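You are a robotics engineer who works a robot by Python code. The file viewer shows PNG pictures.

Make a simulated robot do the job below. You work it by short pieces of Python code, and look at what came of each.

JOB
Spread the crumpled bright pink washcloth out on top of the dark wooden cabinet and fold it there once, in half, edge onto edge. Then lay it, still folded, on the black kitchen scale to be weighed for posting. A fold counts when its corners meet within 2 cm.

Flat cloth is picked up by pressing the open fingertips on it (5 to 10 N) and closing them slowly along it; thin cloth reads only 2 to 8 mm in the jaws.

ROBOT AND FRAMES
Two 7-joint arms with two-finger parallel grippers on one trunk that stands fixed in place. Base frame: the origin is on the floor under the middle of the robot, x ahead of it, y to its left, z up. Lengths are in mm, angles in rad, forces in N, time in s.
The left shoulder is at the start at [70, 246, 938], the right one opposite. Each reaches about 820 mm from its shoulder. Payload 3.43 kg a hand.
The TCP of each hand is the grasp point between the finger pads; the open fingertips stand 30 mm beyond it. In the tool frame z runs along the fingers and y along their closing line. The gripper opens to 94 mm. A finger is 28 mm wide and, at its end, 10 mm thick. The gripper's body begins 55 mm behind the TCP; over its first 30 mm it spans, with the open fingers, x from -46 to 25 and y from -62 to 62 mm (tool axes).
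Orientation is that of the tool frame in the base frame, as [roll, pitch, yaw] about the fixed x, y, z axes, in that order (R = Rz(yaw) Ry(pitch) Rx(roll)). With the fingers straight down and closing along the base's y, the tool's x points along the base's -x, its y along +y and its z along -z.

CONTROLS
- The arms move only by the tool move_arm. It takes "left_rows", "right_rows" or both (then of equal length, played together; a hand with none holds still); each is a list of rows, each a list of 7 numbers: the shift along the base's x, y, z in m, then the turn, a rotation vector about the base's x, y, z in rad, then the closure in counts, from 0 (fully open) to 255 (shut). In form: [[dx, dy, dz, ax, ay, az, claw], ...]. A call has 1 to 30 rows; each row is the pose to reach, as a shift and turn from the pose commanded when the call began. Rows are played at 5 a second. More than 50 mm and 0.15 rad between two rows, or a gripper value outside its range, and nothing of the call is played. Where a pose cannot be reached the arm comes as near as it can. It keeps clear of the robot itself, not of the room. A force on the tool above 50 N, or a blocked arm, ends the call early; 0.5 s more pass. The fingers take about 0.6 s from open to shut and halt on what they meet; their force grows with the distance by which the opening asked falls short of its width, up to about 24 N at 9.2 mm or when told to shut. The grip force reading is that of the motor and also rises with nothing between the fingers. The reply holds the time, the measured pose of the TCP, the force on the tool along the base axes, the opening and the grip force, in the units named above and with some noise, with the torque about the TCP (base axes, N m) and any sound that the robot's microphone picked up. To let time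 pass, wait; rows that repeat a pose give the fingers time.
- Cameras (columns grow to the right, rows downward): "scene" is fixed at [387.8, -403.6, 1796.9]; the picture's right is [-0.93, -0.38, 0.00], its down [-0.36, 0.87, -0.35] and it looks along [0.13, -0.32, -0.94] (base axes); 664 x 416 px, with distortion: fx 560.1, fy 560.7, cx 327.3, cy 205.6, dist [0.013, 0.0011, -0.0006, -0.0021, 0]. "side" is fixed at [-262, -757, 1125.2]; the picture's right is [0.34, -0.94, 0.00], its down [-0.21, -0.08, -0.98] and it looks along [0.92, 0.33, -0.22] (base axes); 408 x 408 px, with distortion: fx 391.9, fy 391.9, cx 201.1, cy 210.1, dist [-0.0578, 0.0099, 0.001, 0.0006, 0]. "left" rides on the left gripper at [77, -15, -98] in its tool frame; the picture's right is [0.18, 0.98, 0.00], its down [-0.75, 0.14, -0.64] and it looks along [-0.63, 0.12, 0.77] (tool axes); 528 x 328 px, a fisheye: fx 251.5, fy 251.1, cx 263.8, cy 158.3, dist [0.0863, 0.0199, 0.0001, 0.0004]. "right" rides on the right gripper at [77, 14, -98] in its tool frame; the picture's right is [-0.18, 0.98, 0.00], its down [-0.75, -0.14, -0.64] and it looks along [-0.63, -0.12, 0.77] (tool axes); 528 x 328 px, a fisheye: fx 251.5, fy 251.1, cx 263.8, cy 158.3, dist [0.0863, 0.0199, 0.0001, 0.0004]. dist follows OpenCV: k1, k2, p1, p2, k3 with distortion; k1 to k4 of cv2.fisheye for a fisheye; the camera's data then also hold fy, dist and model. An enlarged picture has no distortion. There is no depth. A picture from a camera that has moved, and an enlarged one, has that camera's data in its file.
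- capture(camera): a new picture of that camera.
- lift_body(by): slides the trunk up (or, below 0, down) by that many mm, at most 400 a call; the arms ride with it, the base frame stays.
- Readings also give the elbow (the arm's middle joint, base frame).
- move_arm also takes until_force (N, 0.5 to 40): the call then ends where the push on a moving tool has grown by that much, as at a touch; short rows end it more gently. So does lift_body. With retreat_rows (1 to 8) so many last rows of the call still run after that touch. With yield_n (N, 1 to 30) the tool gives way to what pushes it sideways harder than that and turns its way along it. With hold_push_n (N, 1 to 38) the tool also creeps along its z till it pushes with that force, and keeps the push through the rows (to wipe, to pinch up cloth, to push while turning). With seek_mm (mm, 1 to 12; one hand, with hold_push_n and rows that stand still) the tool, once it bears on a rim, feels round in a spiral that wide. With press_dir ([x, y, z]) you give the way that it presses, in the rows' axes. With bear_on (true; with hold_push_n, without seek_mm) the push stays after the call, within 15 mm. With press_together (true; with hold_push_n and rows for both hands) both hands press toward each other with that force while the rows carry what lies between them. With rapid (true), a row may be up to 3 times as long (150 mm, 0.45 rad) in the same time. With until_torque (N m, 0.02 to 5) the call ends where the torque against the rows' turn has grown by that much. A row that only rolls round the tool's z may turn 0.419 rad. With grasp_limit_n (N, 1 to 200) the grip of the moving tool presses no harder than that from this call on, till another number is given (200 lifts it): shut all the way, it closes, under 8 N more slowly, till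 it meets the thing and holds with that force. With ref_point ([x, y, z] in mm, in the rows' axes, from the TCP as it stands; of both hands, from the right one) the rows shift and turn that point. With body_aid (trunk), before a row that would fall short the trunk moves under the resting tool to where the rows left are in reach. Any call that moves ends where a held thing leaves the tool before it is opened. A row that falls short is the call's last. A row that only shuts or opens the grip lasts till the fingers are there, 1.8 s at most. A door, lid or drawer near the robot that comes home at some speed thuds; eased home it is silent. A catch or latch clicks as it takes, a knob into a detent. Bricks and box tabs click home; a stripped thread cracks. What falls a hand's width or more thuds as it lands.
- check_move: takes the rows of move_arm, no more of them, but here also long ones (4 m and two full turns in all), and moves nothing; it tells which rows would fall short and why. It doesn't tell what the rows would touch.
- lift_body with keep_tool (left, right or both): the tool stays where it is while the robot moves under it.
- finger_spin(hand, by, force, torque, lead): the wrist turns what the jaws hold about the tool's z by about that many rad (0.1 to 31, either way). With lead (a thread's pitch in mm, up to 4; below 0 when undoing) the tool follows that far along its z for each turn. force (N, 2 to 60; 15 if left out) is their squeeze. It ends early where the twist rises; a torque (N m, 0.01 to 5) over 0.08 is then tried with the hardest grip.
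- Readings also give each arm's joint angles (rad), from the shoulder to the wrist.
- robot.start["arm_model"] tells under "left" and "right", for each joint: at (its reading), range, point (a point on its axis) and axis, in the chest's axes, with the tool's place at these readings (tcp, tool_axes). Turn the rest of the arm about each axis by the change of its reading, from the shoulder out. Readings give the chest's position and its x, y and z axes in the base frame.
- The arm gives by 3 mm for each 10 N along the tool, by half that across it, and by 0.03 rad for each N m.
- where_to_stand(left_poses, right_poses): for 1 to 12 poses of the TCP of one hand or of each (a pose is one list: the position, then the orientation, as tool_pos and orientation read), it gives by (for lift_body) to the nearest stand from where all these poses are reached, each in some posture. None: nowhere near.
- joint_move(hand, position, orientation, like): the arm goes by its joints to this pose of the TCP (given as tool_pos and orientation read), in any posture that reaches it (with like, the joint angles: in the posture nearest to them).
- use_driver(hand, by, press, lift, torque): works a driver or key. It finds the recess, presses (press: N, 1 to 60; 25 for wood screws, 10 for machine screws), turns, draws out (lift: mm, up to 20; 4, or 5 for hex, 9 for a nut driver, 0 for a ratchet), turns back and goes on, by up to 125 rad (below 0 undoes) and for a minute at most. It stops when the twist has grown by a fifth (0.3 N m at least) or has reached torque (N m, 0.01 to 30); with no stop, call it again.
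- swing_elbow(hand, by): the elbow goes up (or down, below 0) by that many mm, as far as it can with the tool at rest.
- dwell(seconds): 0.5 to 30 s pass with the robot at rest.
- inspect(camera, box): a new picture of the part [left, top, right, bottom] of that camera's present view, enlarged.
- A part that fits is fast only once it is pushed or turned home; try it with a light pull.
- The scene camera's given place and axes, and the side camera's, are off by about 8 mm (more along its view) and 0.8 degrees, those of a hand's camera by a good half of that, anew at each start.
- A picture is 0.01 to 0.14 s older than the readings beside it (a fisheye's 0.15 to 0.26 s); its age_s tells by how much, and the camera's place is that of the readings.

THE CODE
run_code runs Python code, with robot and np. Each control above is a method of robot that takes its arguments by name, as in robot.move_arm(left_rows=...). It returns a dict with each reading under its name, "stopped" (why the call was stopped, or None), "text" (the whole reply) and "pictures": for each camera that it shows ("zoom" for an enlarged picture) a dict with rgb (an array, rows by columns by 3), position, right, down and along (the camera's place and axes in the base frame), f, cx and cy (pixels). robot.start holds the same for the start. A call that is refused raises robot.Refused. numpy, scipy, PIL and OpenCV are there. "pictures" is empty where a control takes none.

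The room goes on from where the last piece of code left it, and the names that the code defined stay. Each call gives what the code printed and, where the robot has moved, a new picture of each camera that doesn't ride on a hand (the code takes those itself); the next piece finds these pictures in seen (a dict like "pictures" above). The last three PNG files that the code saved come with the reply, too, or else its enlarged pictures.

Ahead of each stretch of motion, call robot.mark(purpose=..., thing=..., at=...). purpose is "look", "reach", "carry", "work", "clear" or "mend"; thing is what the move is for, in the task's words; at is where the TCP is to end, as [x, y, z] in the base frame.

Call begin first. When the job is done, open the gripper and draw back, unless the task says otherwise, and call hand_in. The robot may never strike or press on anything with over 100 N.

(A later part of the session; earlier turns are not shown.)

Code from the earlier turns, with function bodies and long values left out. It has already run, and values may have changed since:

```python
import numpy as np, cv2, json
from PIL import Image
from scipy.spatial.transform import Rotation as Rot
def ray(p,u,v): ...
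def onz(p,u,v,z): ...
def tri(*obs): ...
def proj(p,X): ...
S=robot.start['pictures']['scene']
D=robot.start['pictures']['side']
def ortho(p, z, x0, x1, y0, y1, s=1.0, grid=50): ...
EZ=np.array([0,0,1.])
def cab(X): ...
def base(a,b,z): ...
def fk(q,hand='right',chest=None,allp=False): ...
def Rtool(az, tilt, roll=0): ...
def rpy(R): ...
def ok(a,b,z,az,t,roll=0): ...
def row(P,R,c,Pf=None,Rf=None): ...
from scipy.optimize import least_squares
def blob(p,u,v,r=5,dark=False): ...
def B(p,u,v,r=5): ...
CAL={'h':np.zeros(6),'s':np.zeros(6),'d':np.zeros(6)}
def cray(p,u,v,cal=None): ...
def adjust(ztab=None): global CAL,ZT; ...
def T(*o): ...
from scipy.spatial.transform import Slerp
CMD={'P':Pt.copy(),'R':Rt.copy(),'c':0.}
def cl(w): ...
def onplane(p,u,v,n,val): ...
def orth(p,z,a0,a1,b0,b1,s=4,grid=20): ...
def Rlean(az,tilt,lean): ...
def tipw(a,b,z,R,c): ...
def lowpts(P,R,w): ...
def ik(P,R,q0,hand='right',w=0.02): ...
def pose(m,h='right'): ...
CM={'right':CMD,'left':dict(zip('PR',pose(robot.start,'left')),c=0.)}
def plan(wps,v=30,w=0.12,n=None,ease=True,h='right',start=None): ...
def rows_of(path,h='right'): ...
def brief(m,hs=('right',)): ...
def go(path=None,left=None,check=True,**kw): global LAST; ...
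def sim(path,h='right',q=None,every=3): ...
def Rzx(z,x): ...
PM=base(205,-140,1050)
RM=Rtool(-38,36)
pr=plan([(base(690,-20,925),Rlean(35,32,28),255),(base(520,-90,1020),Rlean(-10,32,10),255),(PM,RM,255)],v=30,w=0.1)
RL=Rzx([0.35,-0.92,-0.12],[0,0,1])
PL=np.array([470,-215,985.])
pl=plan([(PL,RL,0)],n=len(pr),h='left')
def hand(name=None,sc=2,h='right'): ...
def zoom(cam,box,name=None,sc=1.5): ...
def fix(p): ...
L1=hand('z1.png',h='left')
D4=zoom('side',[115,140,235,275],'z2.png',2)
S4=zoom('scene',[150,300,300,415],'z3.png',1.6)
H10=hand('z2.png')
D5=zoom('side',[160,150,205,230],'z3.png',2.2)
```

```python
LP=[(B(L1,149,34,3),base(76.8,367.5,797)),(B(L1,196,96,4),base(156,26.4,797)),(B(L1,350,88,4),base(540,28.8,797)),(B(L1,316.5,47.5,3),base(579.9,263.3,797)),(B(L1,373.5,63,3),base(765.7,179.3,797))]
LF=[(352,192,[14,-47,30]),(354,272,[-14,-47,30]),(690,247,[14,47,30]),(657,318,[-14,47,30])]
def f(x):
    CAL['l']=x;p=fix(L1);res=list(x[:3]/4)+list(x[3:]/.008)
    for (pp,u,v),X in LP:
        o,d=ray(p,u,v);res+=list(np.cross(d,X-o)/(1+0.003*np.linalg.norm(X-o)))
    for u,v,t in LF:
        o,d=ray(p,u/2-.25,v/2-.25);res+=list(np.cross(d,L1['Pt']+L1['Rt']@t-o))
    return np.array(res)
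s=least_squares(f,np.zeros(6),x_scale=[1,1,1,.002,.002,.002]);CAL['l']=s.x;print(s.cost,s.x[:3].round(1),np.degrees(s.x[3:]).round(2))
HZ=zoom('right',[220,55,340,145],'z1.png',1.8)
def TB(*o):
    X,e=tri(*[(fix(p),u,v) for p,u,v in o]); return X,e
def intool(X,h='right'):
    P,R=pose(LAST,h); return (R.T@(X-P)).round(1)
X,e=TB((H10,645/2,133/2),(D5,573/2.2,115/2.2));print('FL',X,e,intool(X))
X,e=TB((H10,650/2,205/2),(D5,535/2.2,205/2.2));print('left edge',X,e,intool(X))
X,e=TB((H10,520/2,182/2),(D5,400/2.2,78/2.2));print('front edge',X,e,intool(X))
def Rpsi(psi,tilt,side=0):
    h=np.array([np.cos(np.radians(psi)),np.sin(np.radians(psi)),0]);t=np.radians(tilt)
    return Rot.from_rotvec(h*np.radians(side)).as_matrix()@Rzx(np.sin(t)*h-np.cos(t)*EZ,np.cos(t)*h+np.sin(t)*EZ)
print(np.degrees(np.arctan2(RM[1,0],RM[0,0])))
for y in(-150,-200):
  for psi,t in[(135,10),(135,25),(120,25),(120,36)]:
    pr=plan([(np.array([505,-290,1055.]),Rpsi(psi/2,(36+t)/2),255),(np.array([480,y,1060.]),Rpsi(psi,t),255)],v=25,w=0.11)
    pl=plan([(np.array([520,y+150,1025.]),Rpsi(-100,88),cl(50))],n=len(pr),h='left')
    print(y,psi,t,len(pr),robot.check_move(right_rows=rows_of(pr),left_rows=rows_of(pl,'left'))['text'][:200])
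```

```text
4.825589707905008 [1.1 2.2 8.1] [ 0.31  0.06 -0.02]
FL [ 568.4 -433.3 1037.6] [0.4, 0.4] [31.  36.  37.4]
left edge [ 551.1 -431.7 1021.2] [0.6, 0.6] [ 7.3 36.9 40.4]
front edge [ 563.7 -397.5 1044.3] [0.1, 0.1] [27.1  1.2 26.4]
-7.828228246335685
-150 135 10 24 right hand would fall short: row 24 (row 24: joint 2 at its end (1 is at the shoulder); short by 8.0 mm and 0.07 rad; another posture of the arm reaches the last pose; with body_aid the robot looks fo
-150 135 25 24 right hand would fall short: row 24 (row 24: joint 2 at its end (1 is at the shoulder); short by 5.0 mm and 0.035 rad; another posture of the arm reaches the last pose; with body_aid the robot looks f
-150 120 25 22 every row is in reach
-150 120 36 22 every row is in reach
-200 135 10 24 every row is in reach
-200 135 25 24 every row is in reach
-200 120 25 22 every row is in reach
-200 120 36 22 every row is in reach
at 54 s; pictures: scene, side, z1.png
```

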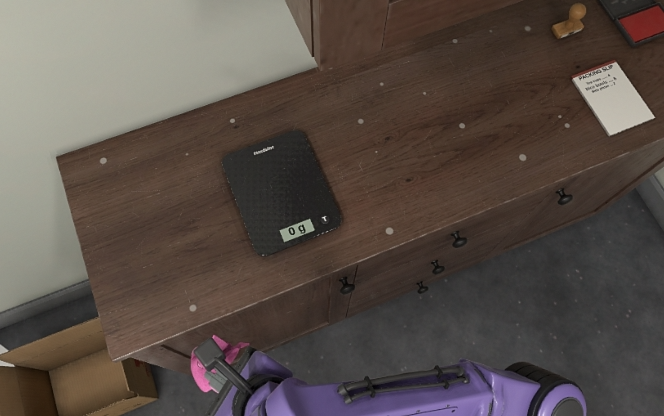

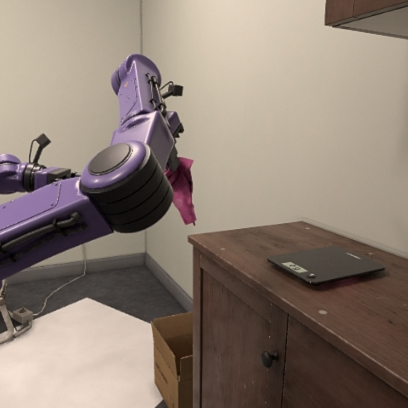

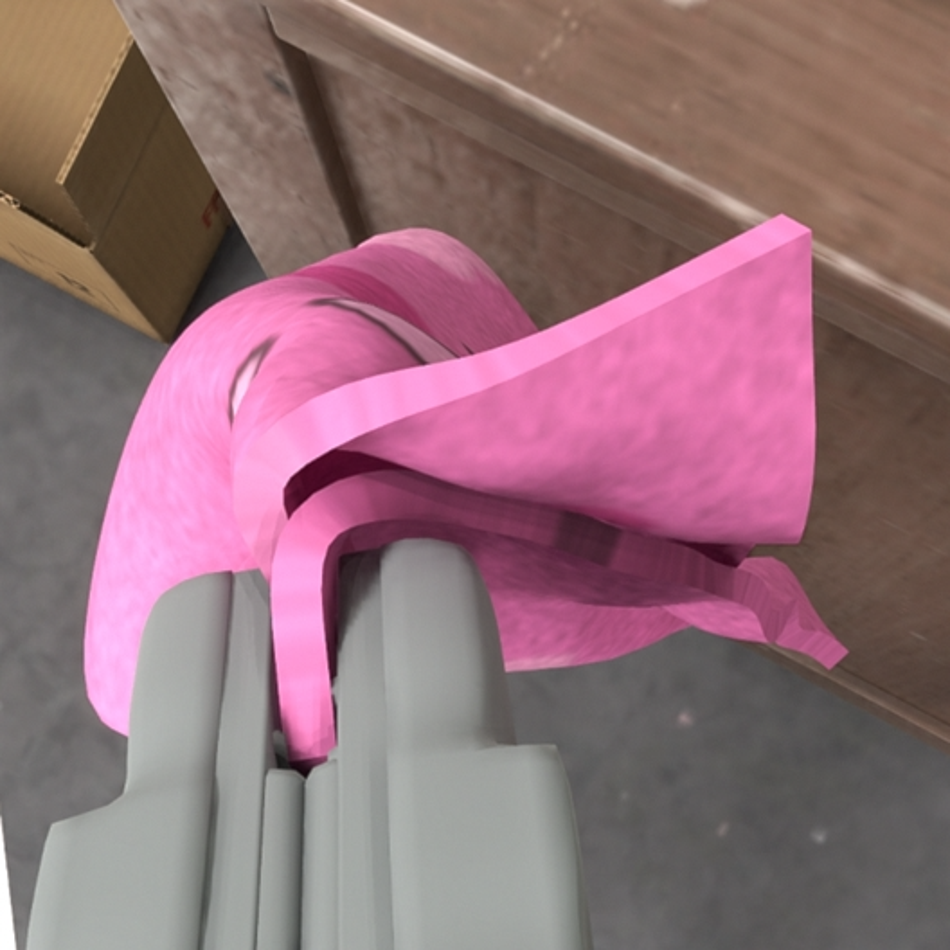

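```python
def unit(v): v=np.array(v,float); return v/np.linalg.norm(v)
e1=unit([3.9,34.8,11]);e2=unit([-23.7,.9,3]);bis=unit(e1-e2);FLt=np.array([31,36,37.4])
def Lgrasp(PR,RR,depth):
    RLg=Rzx(-RR@bis,-RR@(e1+e2)); return PR+RR@FLt+RLg[:,2]*(depth-30),RLg
for (x,y,psi,t) in [(480,-190,105,30),(480,-190,115,30),(450,-200,115,30)]:
    PR=np.array([x,y,1060.]);RR=Rpsi(psi,t)
    Pg,Rg=Lgrasp(PR,RR,18);Pp,_=Lgrasp(PR,RR,-45)
    print(Pg.round(),Rg.round(2).T)
    pr=plan([(np.array([505,-290,1055.]),Rpsi(psi/2,(36+t)/2),255),(PR,RR,255)],v=25,w=0.11)
    pl=plan([(Pp,Rg,cl(30))],n=len(pr),h='left')
    print(len(pr),robot.check_move(right_rows=rows_of(pr),left_rows=rows_of(pl,'left'))['text'][:200])
    RLf=Rzx([0,-1,-1],[0,-1,1])
    r2=pr[3::4]+[pr[-1],(PR,RR,255),(PR+[0,-20,0],Rpsi(psi-60,20),255),(PR+[0,-40,0],Rpsi(psi-125,10),255),(PR+[0,-60,0],Rpsi(-90,0),255)]
    sl=Slerp([0,1],Rot.from_matrix([Rg,RLf]))
    l2=pl[3::4]+[pl[-1],(Pg,Rg,0),(Pg+[0,15,0],sl(.33).as_matrix(),255),(Pg+[0,30,-10],sl(.66).as_matrix(),255),(PR+[0,100,-40],RLf,255)]
    try: print(robot.check_move(right_rows=rows_of(r2),left_rows=rows_of(l2,'left'))['text'][:300])
    except robot.Refused as e: print(e)
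```

```text
[ 508. -126. 1046.] [[-0.79  0.2   0.58]
 [-0.45  0.47 -0.76]
 [-0.43 -0.86 -0.28]]
19 every row is in reach
every row is in reach
[ 497. -122. 1046.] [[-0.81  0.06  0.58]
 [-0.52  0.38 -0.76]
 [-0.27 -0.92 -0.28]]
21 every row is in reach
every row is in reach
[ 467. -132. 1046.] [[-0.81  0.06  0.58]
 [-0.52  0.38 -0.76]
 [-0.27 -0.92 -0.28]]
21 every row is in reach
every row is in reach
at 54 s; pictures: scene, side
```

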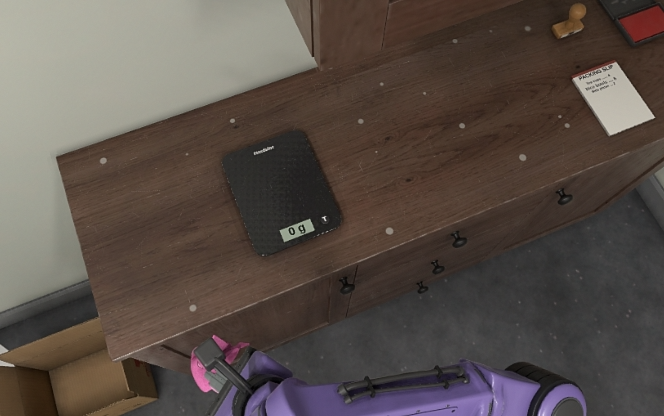

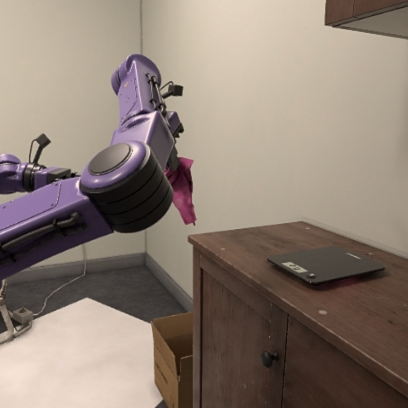

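```python
PR=np.array([480,-190,1060.]);RR=Rpsi(110,32)
Pg,Rg=Lgrasp(PR,RR,18);Pp,_=Lgrasp(PR,RR,-40)
pr=plan([(np.array([505,-290,1055.]),Rpsi(55,34),255),(PR,RR,255)],v=25,w=0.11)
pl=plan([(Pp,Rg,cl(30))],n=len(pr),h='left')
robot.mark(purpose='reach',thing='second corner of the pink washcloth, with the left hand',at=[float(x) for x in Pg])
m=go(pr,pl)
L2=hand('z1.png',h='left');HZ=zoom('right',[215,45,345,145],'z2.png',1.6);D4=zoom('side',[30,90,180,250],'z3.png',2)
```

```text
right t 58.8 tcp [ 480.6 -190.  1062.1] cab [ 100.3 -314.9 1062.1] F [-0.5 -0.2 -0.2] w 3.2 gf 23.8 q [-0.808, 2.391, -1.866, 1.323, 1.824, 2.203, -1.96] elbow [243.6, -423.2, 1090.8]
left t 58.8 tcp [ 521.9  -70.9 1066.1] cab [ -12.3 -371.6 1066.1] F [ 0.1 -0.3 -0.9] w 30.1 gf 0.0 q [2.224, 0.225, 0.986, 1.056, 0.892, -1.583, 1.23] elbow [308.8, 284.5, 1097.9]
chest 937.6
at 60 s; pictures: scene, side, z1.png, z2.png, z3.png
```

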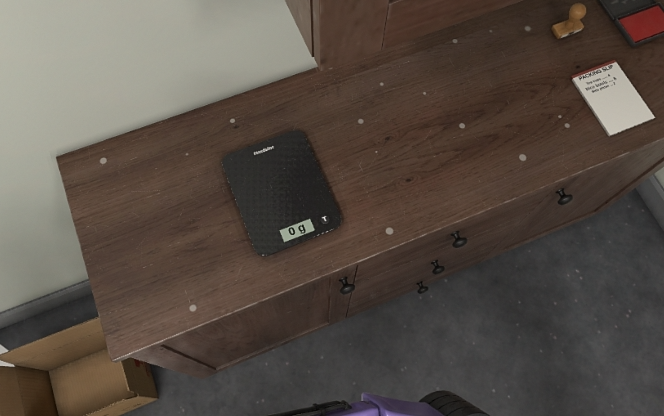

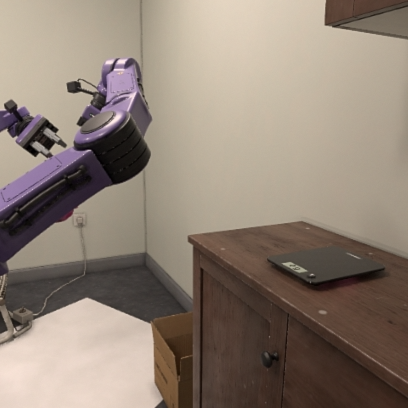

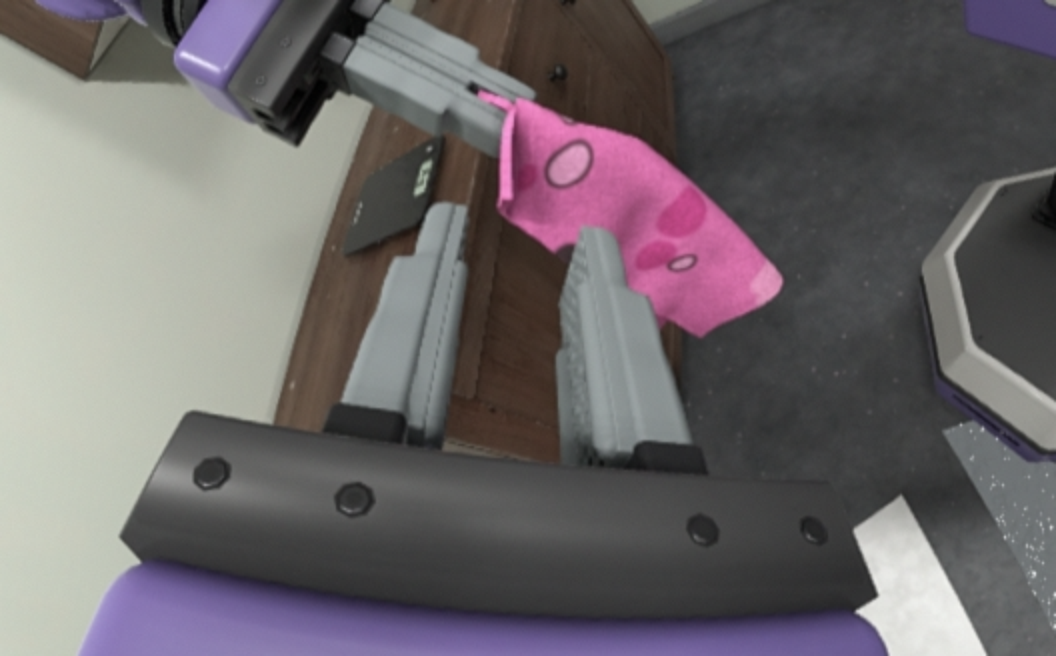

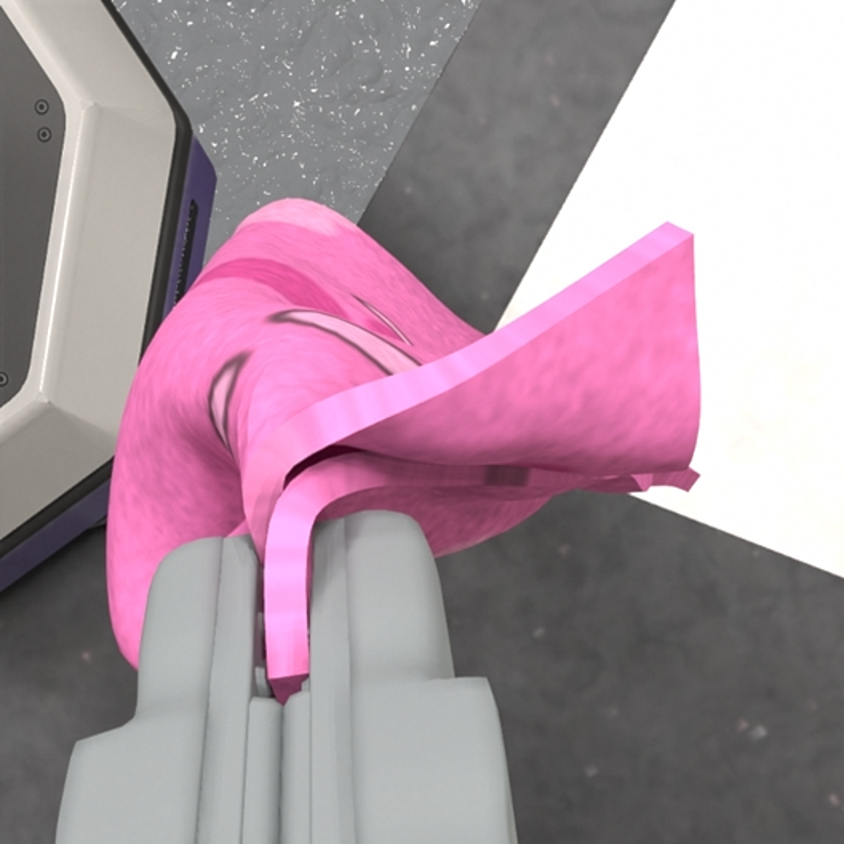

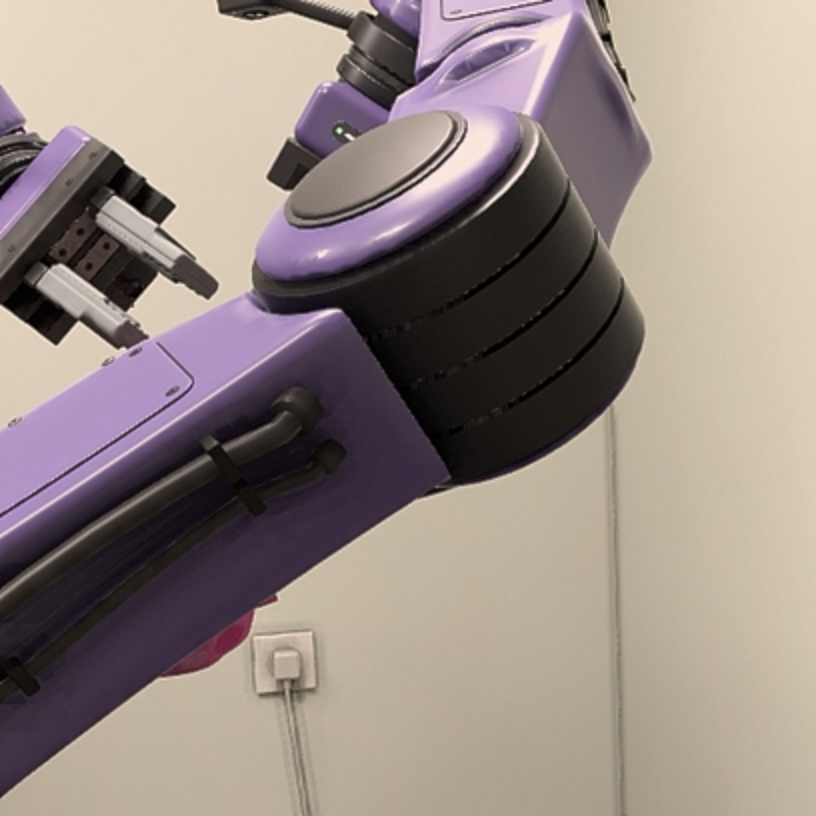

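```python
LZ=zoom('left',[220,30,320,140],'z1.png',1.8)
X,e=TB((L2,506/2,199/2),(HZ,680/1.6,229/1.6));print(X,e,'R tool',intool(X),'L tool',intool(X,'left'))
P_,R_=pose(LAST);
for t in ([14,1.6,30],[14,12,30],[14,-12,30]): print(proj(fix(LZ),P_+R_@t)*1.8)
```

```text
[ 500.3 -132.7 1050.1] [0.6, 0.6] R tool [33.6 38.  35.3] L tool [ 0.7 -5.7 67.2]
[[420.32950127 299.96031613]]
[[372.93649525 394.46841038]]
[[481.74779748 177.48388732]]
at 60 s; pictures: z1.png
```

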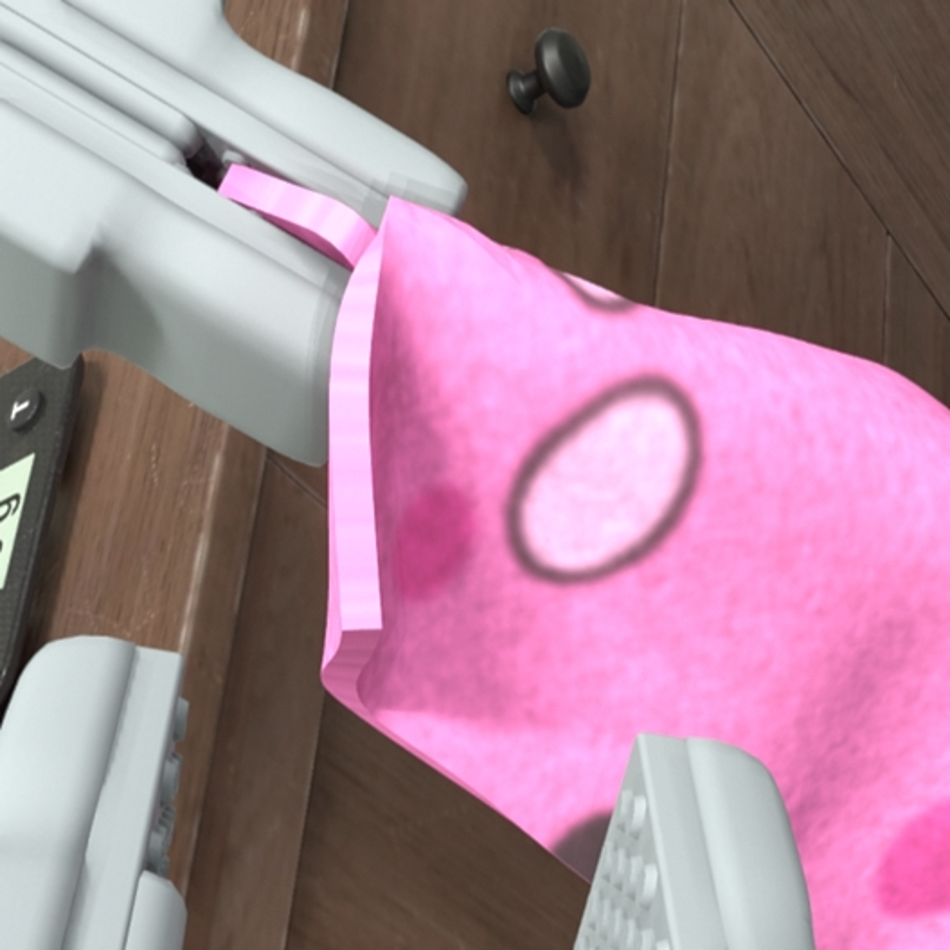

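```python
PL_,RL_=CM['left']['P'],CM['left']['R']
Pg=PL_+RL_@[0,-5,54]
pl=plan([(PL_+RL_@[0,-5,28],RL_,cl(20)),(Pg,RL_,cl(18))],v=14,h='left')+[(Pg,RL_,255)]*2
m=go(None,pl)
L3=hand('z1.png',h='left');HZ=zoom('right',[215,35,365,165],'z2.png',1.6)
```

```text
right t 62.1 tcp [ 480.7 -189.3 1060.8] cab [  99.7 -315.4 1060.8] F [0.5 0.6 0.2] w 3.2 gf 23.9 q [-0.812, 2.391, -1.864, 1.326, 1.826, 2.199, -1.957] elbow [243.6, -423.2, 1090.8]
left t 62.1 tcp [ 507.4 -122.9 1053.2] cab [  34.3 -344.4 1053.2] F [ 0.7 -0.6  0.3] w 2.3 gf 24.4 q [2.225, 0.143, 0.995, 1.087, 0.88, -1.443, 1.157] elbow [308.2, 263.5, 1102.6]
chest 937.6
at 63 s; pictures: scene, side, z1.png, z2.png
```

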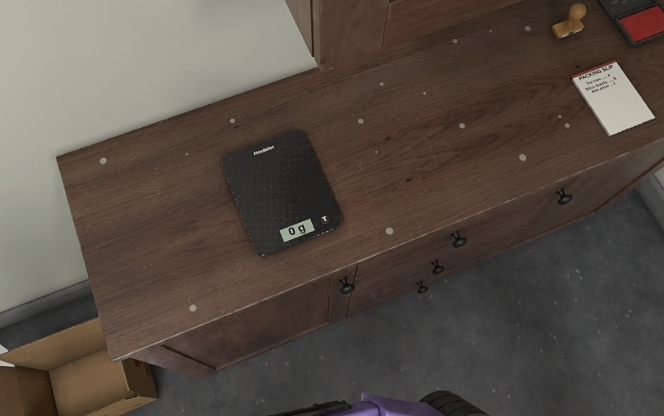

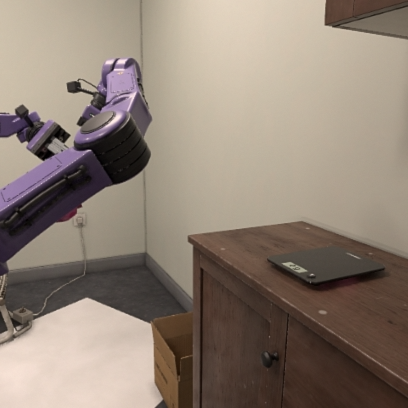

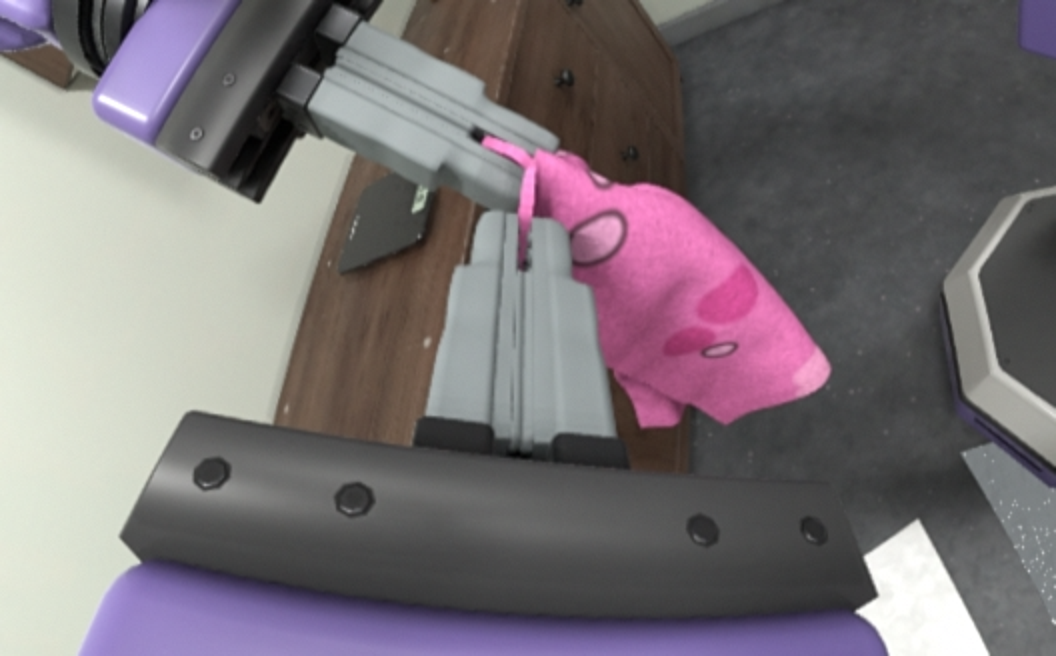

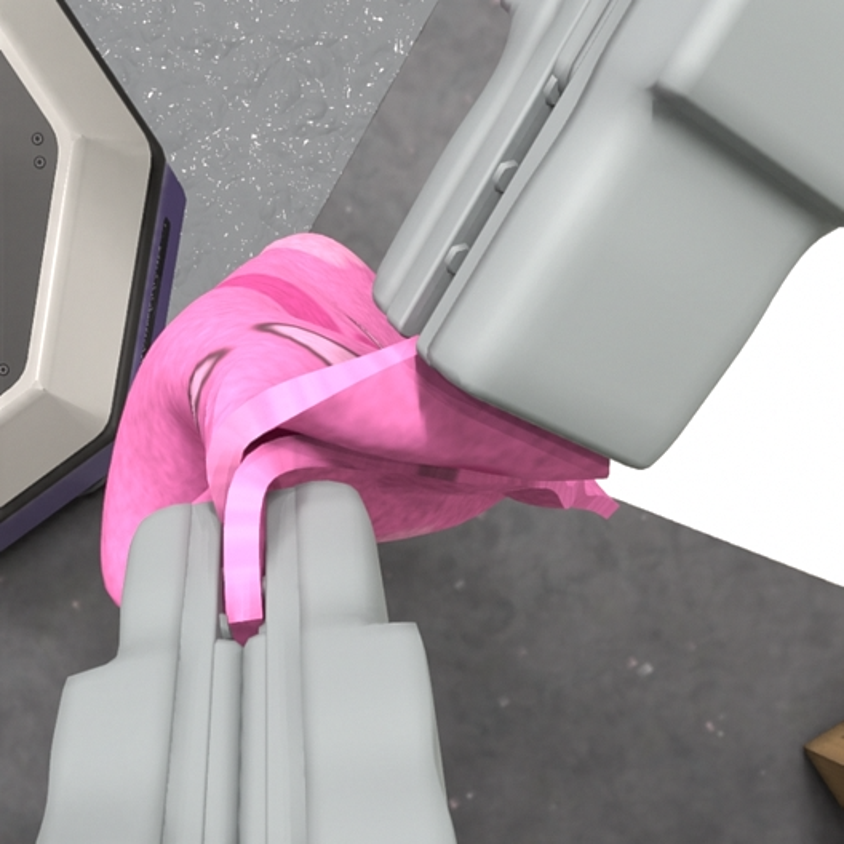

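```python
def tipb(X,R,c): return (np.array(X,float)-30*R[:,2],R,c)
TR=CMD['P']+30*CMD['R'][:,2];TL=CM['left']['P']+30*CM['left']['R'][:,2];print(TR.round(),TL.round())
RL0=CM['left']['R'];RLf=Rzx([0,-0.88,-0.47],[0,-0.47,0.88])
sl=Slerp([0,1],Rot.from_matrix([RL0,RLf]))
N=26;pr=[];pl=[]
for i in range(1,N+1):
    s=i/N;s=0.8*s+0.2*(0.5-0.5*np.cos(np.pi*s))
    R=Rpsi(110-200*s,32*(1-s))
    tr=TR+(np.array([480,-245,1040.])-TR)*s
    d=(TL-TR)*(1-s)+np.array([0,118,-34.])*s
    pr.append(tipb(tr,R,255));pl.append(tipb(tr+d,sl(s).as_matrix(),255))
    if i%4==0 or i==N: print(i,round(np.linalg.norm(d)),(R.T@d).round())
print(robot.check_move(right_rows=rows_of(pr),left_rows=rows_of(pl,'left'))['text'])
sim(pr,every=5);sim(pl,'left',every=8);
```

```text
[ 475. -175. 1035.] [ 496. -149. 1044.]
4 43 [37. 13. 15.]
8 55 [ 46. -21.  22.]
12 70 [ 28. -61.  20.]
16 86 [-18. -83.  14.]
20 102 [-73. -69.  16.]
24 116 [-110.  -26.   27.]
26 123 [-118.   -0.   34.]
right hand would fall short: row 23, 24, 25, 26 (row 23: joint 7 at its end (1 is at the shoulder); short by 1.0 mm and 2.531 rad; another posture of the arm reaches the last pose; with body_aid the robot looks for a place from which the rows are in reach)
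0 [ 478. -192. 1060.] [-0.79  2.33 -1.86  1.39  1.82  2.13 -1.81] dq 0.14 e 0.0 elbow [ 233. -437. 1088.]
5 [ 471. -202. 1063.] [-0.71  2.21 -1.81  1.62  1.67  1.94 -1.03] dq 0.16 e 0.0 elbow [ 204. -461. 1084.]
10 [ 468. -208. 1065.] [-0.66  2.26 -1.8   1.69  1.39  2.06 -0.32] dq 0.13 e 0.0 elbow [ 203. -452. 1098.]
15 [ 472. -217. 1067.] [-0.67  2.38 -1.82  1.58  1.17  2.34  0.21] dq 0.09 e 0.0 elbow [ 219. -425. 1115.]
20 [ 477. -231. 1069.] [-0.69  2.45 -1.86  1.44  1.06  2.57  0.66] dq 0.09 e 0.0 elbow [ 231. -410. 1119.]
25 [ 480. -245. 1070.] [-0.71  2.42 -1.87  1.38  1.09  2.6   1.19] dq 0.11 e 0.0 elbow [ 231. -416. 1113.]
0 [ 505. -122. 1052.] [ 2.23  0.13  1.    1.1   0.87 -1.41  1.18] dq 0.03 e 0.0 elbow [ 310.  260. 1104.]
8 [ 497. -114. 1041.] [ 2.3   0.24  0.98  1.32  0.77 -1.16  1.38] dq 0.03 e 0.0 elbow [ 295.  290. 1119.]
16 [ 488. -107. 1030.] [ 2.38  0.31  0.97  1.49  0.63 -0.94  1.7 ] dq 0.05 e 0.0 elbow [ 278.  311. 1133.]
24 [ 481. -101. 1021.] [ 2.44  0.34  0.97  1.59  0.47 -0.81  2.09] dq 0.05 e 0.0 elbow [ 264.  320. 1143.]
25 [ 480. -101. 1020.] [ 2.45  0.34  0.97  1.6   0.45 -0.8   2.14] dq 0.05 e 0.0 elbow [ 263.  321. 1144.]
at 63 s; pictures: scene, side
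```

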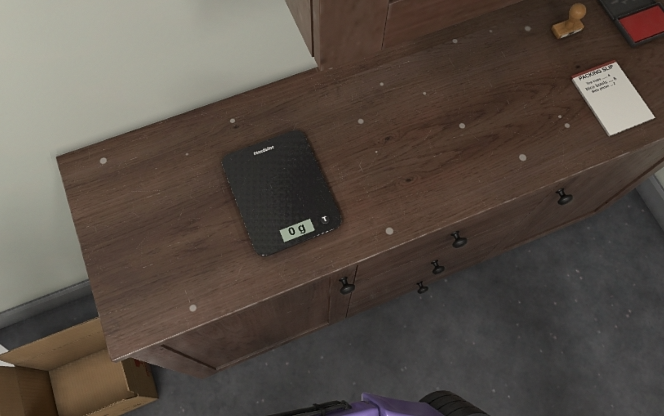

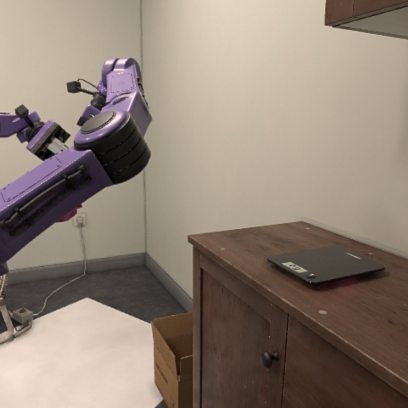

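```python
def rows_of(path,h='right'):
    out=[];prev=np.zeros(3)
    for P,R,c in path:
        r=np.array(row(P,R,c,CM[h]['P'],CM[h]['R']));v=r[3:6];n=np.linalg.norm(v)
        if n>1e-6:
            alt=v*(n-2*np.pi)/n
            if np.linalg.norm(alt-prev)<np.linalg.norm(v-prev): r[3:6]=alt
        prev=r[3:6].copy();out.append([float(x) for x in r])
    return out
N=30;pr=[];pl=[]
for i in range(1,N+1):
    s=i/N;s=0.85*s+0.15*(0.5-0.5*np.cos(np.pi*s))
    R=Rpsi(110-200*s,32*(1-s))
    tr=TR+(np.array([480,-245,1040.])-TR)*s
    d=(TL-TR)*(1-s)+np.array([0,116,-33.])*s
    pr.append(tipb(tr,R,255));pl.append(tipb(tr+d,sl(s).as_matrix(),255))
rr_=np.array(rows_of(pr));print(np.linalg.norm(np.diff(rr_[:,3:6],axis=0),axis=1).max())
robot.mark(purpose='work',thing='pull the pink washcloth open between both hands',at=[float(x) for x in pr[-1][0]])
m=go(pr,pl)
L4=hand('z1.png',h='left');H11=hand('z2.png');D4=zoom('side',[30,110,190,270],'z3.png',2)
```

```text
0.12834440062017213
right t 67.7 tcp [ 474.3 -224.7 1067.6] cab [ 129.  -294.4 1067.6] F [0.4 0.7 0.6] w 3.1 gf 24.2 q [-0.536, 2.491, -2.047, 1.492, 1.333, 2.313, 0.506] elbow [208.5, -398.2, 1142.3]
left t 67.7 tcp [ 486.  -105.3 1028. ] cab [  37.4 -371.9 1028. ] F [-0.5  0.3  1. ] w 0.1 gf 18.9 q [2.529, 0.236, 0.782, 1.532, 0.92, -0.986, 1.618] elbow [251.1, 291.3, 1159.3]
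chest 937.9 ['stopped in row 24 (left hand): the held thing left the tool; the commanded pose is now the measured one']
at 70 s; pictures: scene, side, z1.png, z2.png, z3.png
```

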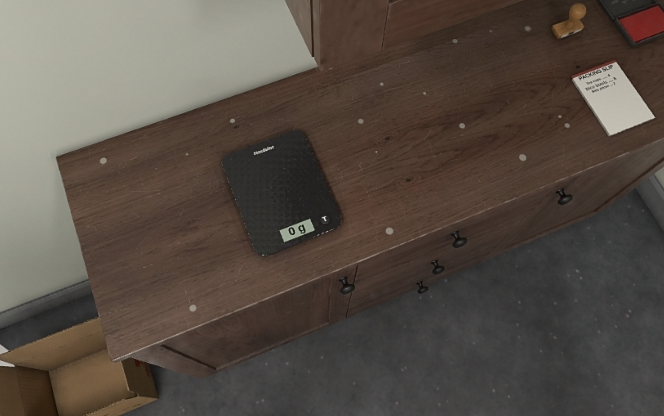

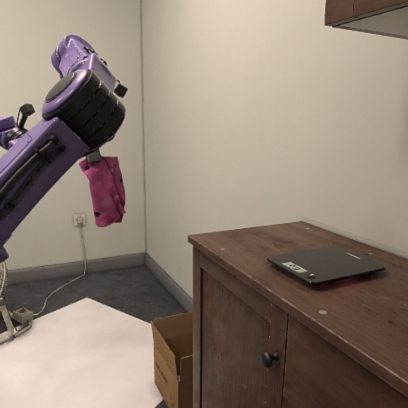

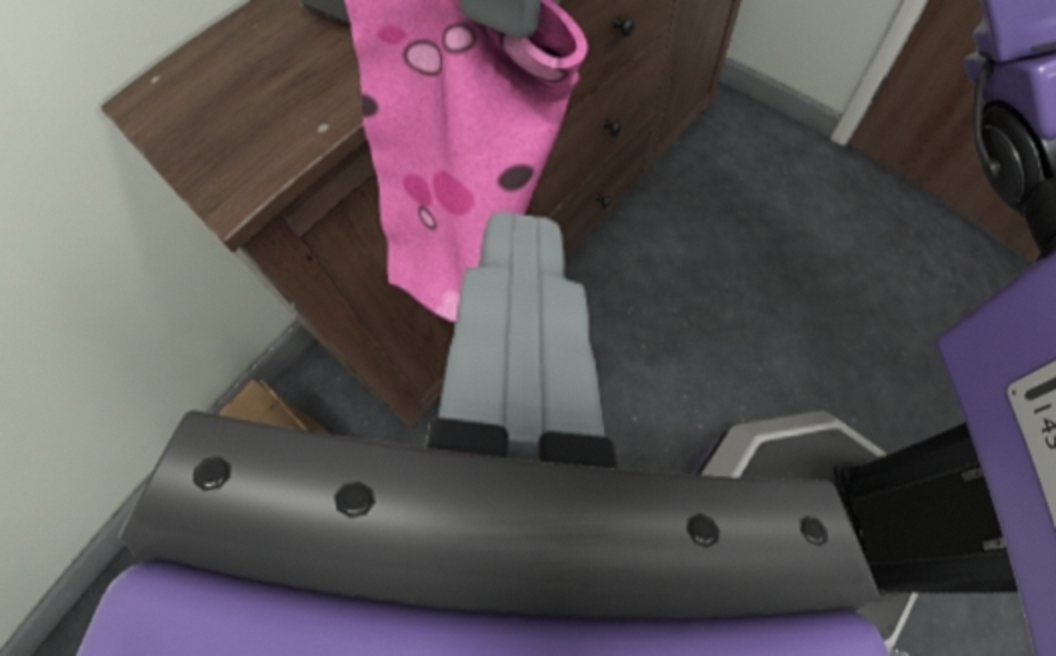

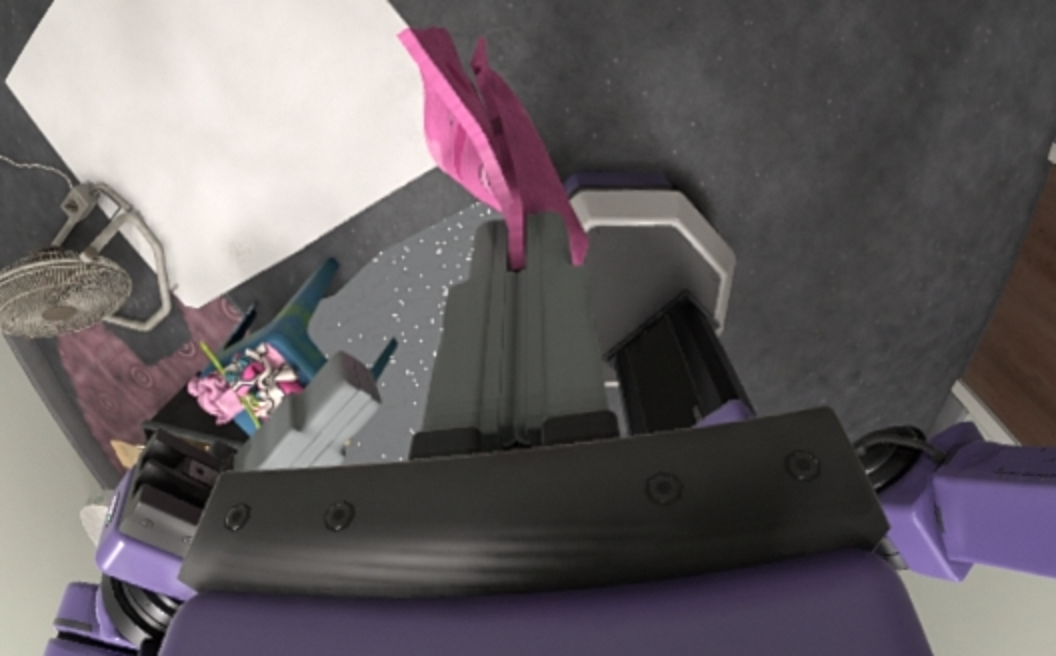

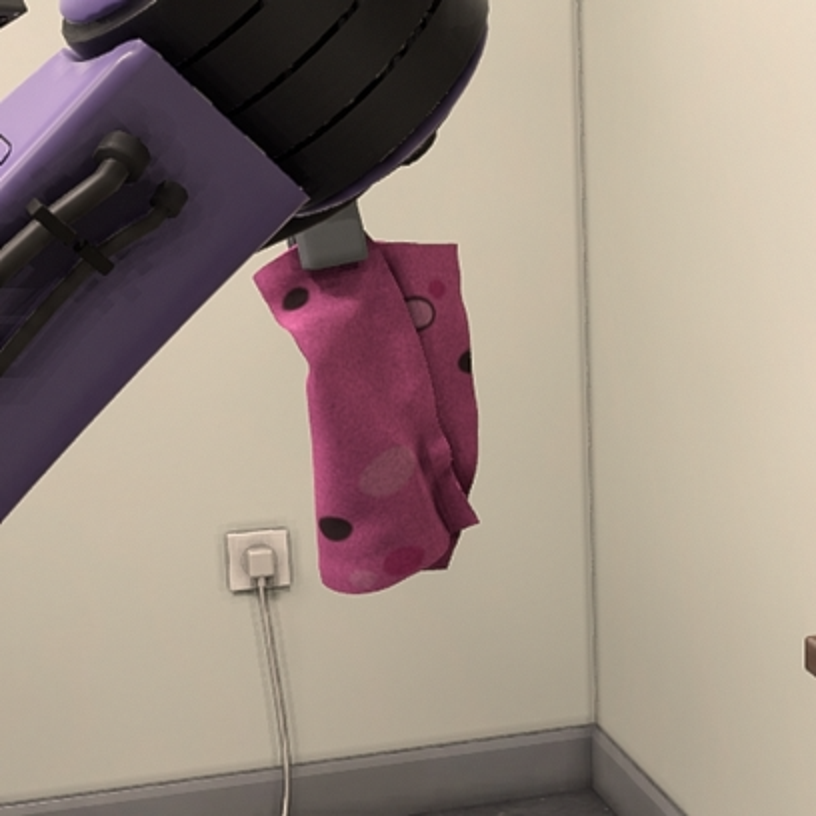

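```python
LZ=zoom('left',[200,0,310,70],'z1.png',2.2);HZ=zoom('right',[190,5,310,145],'z2.png',2.2);D5=zoom('side',[72,145,128,195],'z3.png',2.4)
```

```text
at 73 s; pictures: z1.png, z2.png, z3.png
```

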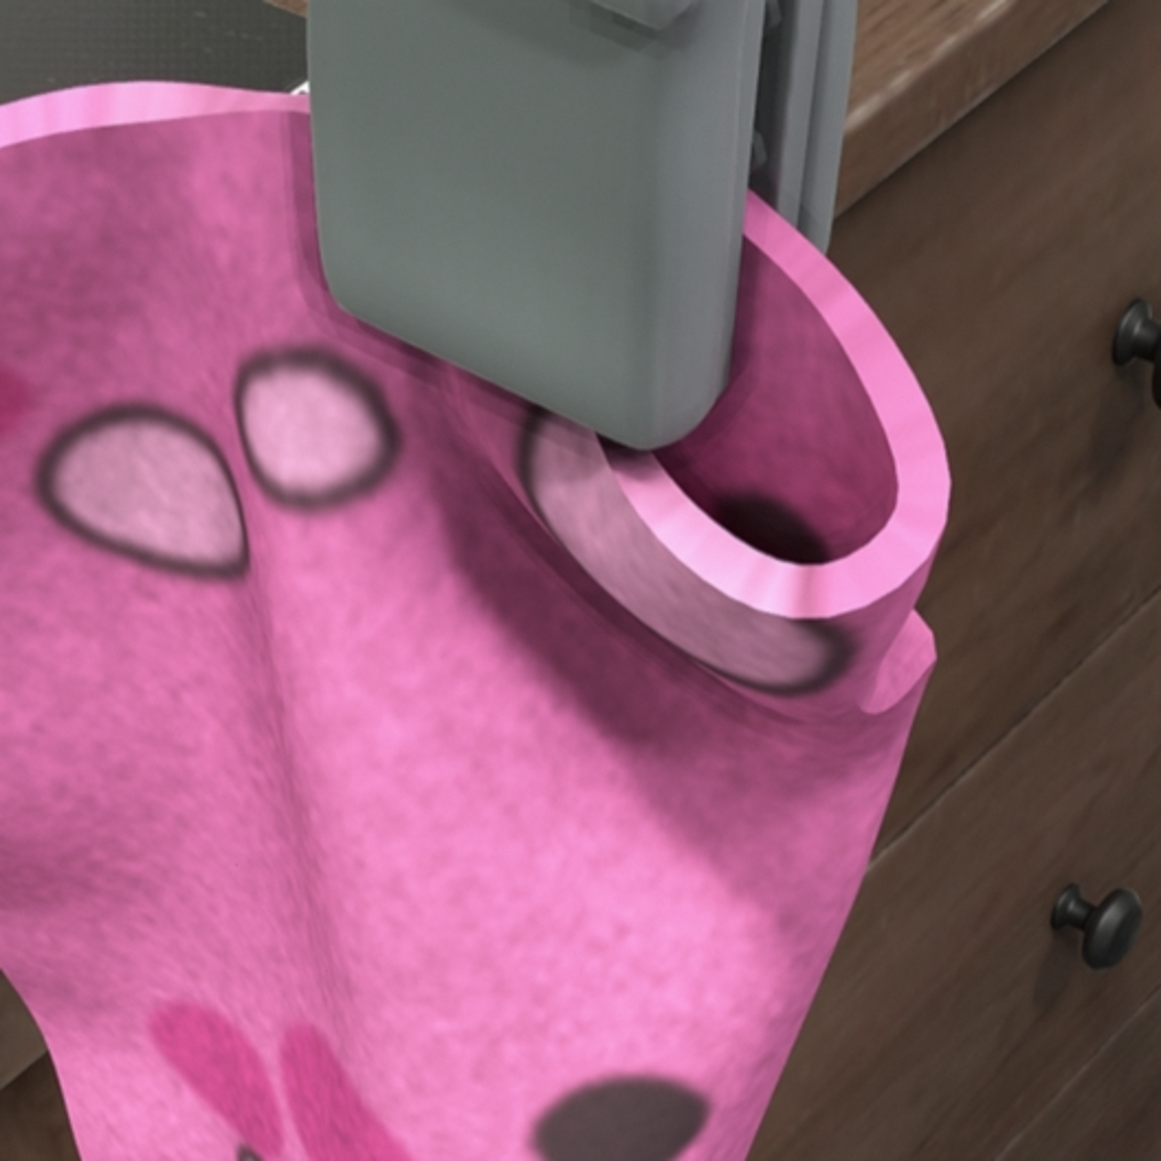

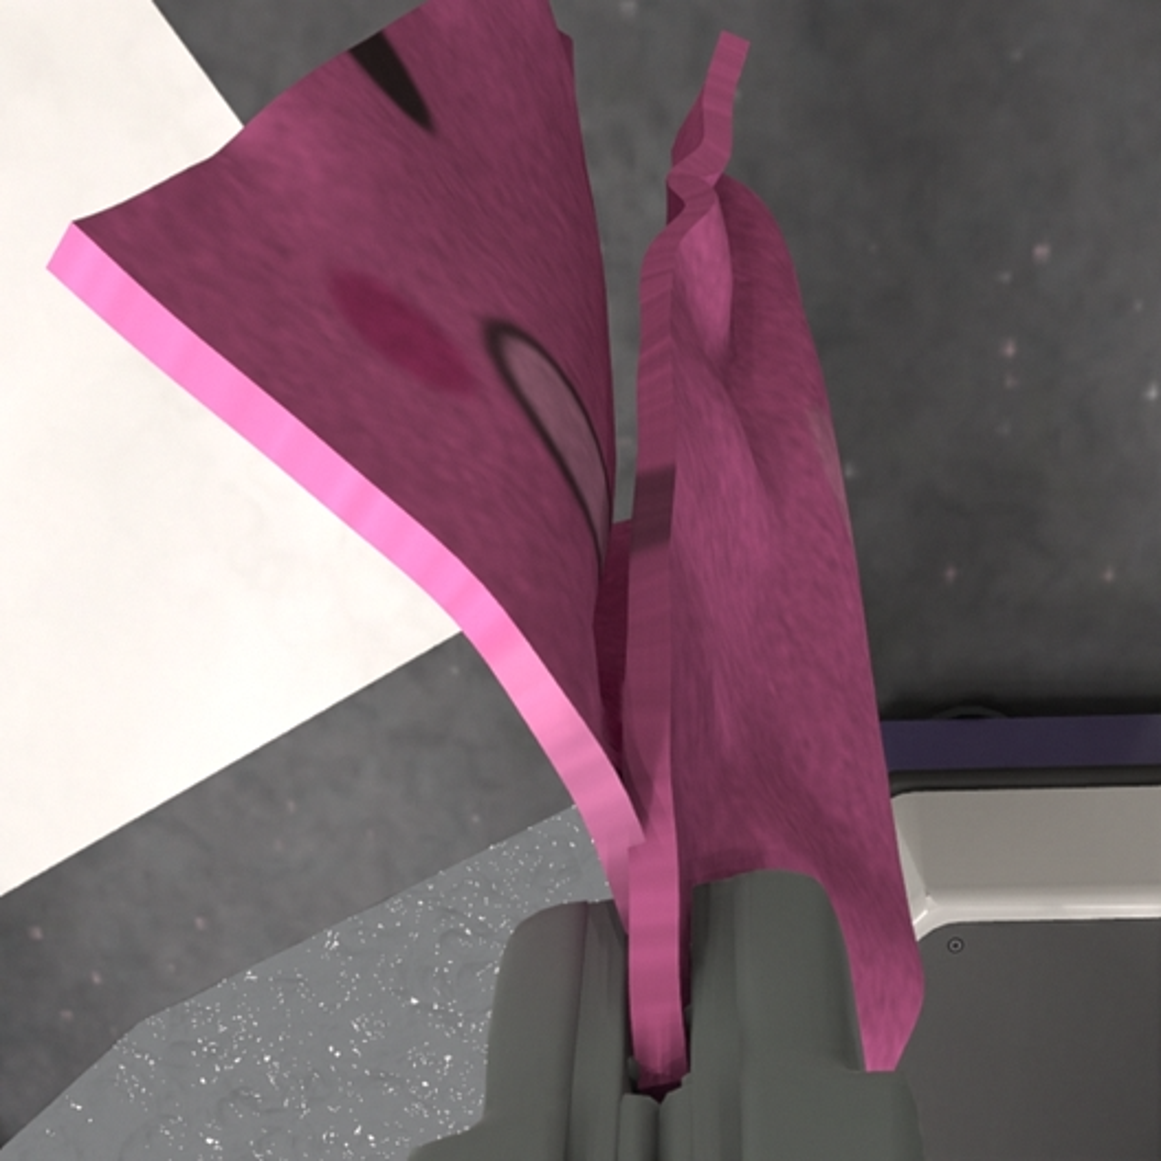

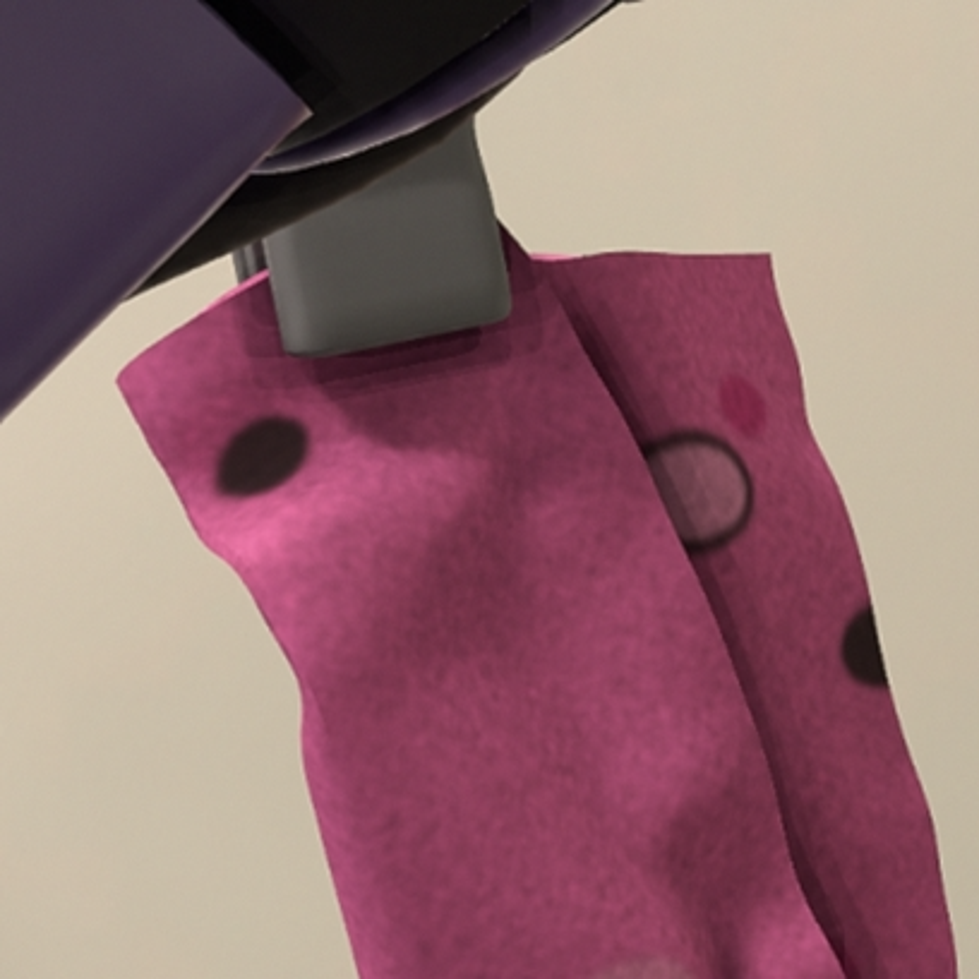

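```python
P_,R_=pose(LAST);print('psi',np.degrees(np.arctan2(R_[1,0],R_[0,0])),R_.round(2).T)
pts={}
for n,o in dict(FL=[(HZ,62/2.2,245/2.2),(D5,770/2.4,254/2.4)],pink=[(HZ,400/2.2,330/2.2),(D5,745/2.4,405/2.4),(L4,391/2,35/2)],dark=[(HZ,385/2.2,75/2.2),(D5,865/2.4,650/2.4),(L4,369/2,105/2)],
   ring=[(D5,697/2.4,490/2.4),(LZ,143/2.2,490/2.2)],BR=[(HZ,735/2.2,38/2.2),(D4,480/2,522/2)],BL=[(D4,447/2,569/2),(L4,389/2,280/2)]).items():
    X,e=TB(*o);pts[n]=intool(X);print(n,X,e,intool(X))
# front edge: hand rays against the side picture
for u,v in[(250,410),(450,570),(560,720)]:
    o,d=ray(fix(HZ),u/2.2,v/2.2)
    for L in range(130,175,8):
        X=o+d*L;print((u,v),L,intool(X),(proj(fix(D5),X)[0]*2.4).round())
```

```text
psi -36.78389044739885 [[ 0.79 -0.59  0.14]
 [-0.6  -0.8  -0.  ]
 [ 0.12 -0.08 -0.99]]
FL [ 544.7 -243.1 1042.4] [1.4, 1.4] [ 63.1 -27.3  34.7]
pink [ 527.2 -250.  1023.6] [0.8, 0.8, 0.2] [ 50.6 -11.3  51.9]
dark [ 545.7 -255.9  986.4] [3.1, 1.5, 2.9] [ 63.3 -17.5  91.4]
ring [ 515.6 -250.2 1013.2] [0.0, 0.0] [40.  -4.1 60.8]
BR [ 523.  -276.8  913. ] [4.1, 4.1] [ 47.1  13.  163.1]
BL [ 568.2 -224.1  874.2] [0.4, 0.4] [ 46.1 -56.2 202.3]
(250, 410) 130 [ 51.7 -18.   29. ] [699. 233.]
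(250, 410) 138 [ 50.  -20.1  36.6] [692. 289.]
(250, 410) 146 [ 48.4 -22.2  44.1] [685. 344.]
(250, 410) 154 [ 46.7 -24.3  51.7] [678. 399.]
(250, 410) 162 [ 45.  -26.4  59.2] [671. 454.]
(250, 410) 170 [ 43.3 -28.4  66.7] [664. 509.]
(450, 570) 130 [40.1 -8.1 28.2] [642. 249.]
(450, 570) 138 [37.7 -9.6 35.7] [632. 307.]
(450, 570) 146 [ 35.3 -11.1  43.2] [621. 364.]
(450, 570) 154 [ 32.9 -12.5  50.7] [611. 421.]
(450, 570) 162 [ 30.5 -14.   58.2] [601. 478.]
(450, 570) 170 [ 28.1 -15.5  65.7] [590. 535.]
(560, 720) 130 [29.9 -2.9 25.4] [579. 246.]
(560, 720) 138 [26.9 -4.  32.8] [565. 304.]
(560, 720) 146 [23.8 -5.2 40.1] [550. 362.]
(560, 720) 154 [20.8 -6.3 47.4] [536. 420.]
(560, 720) 162 [17.8 -7.5 54.7] [522. 477.]
(560, 720) 170 [14.8 -8.6 62. ] [508. 534.]
at 73 s; pictures: none, as the robot has not moved
```

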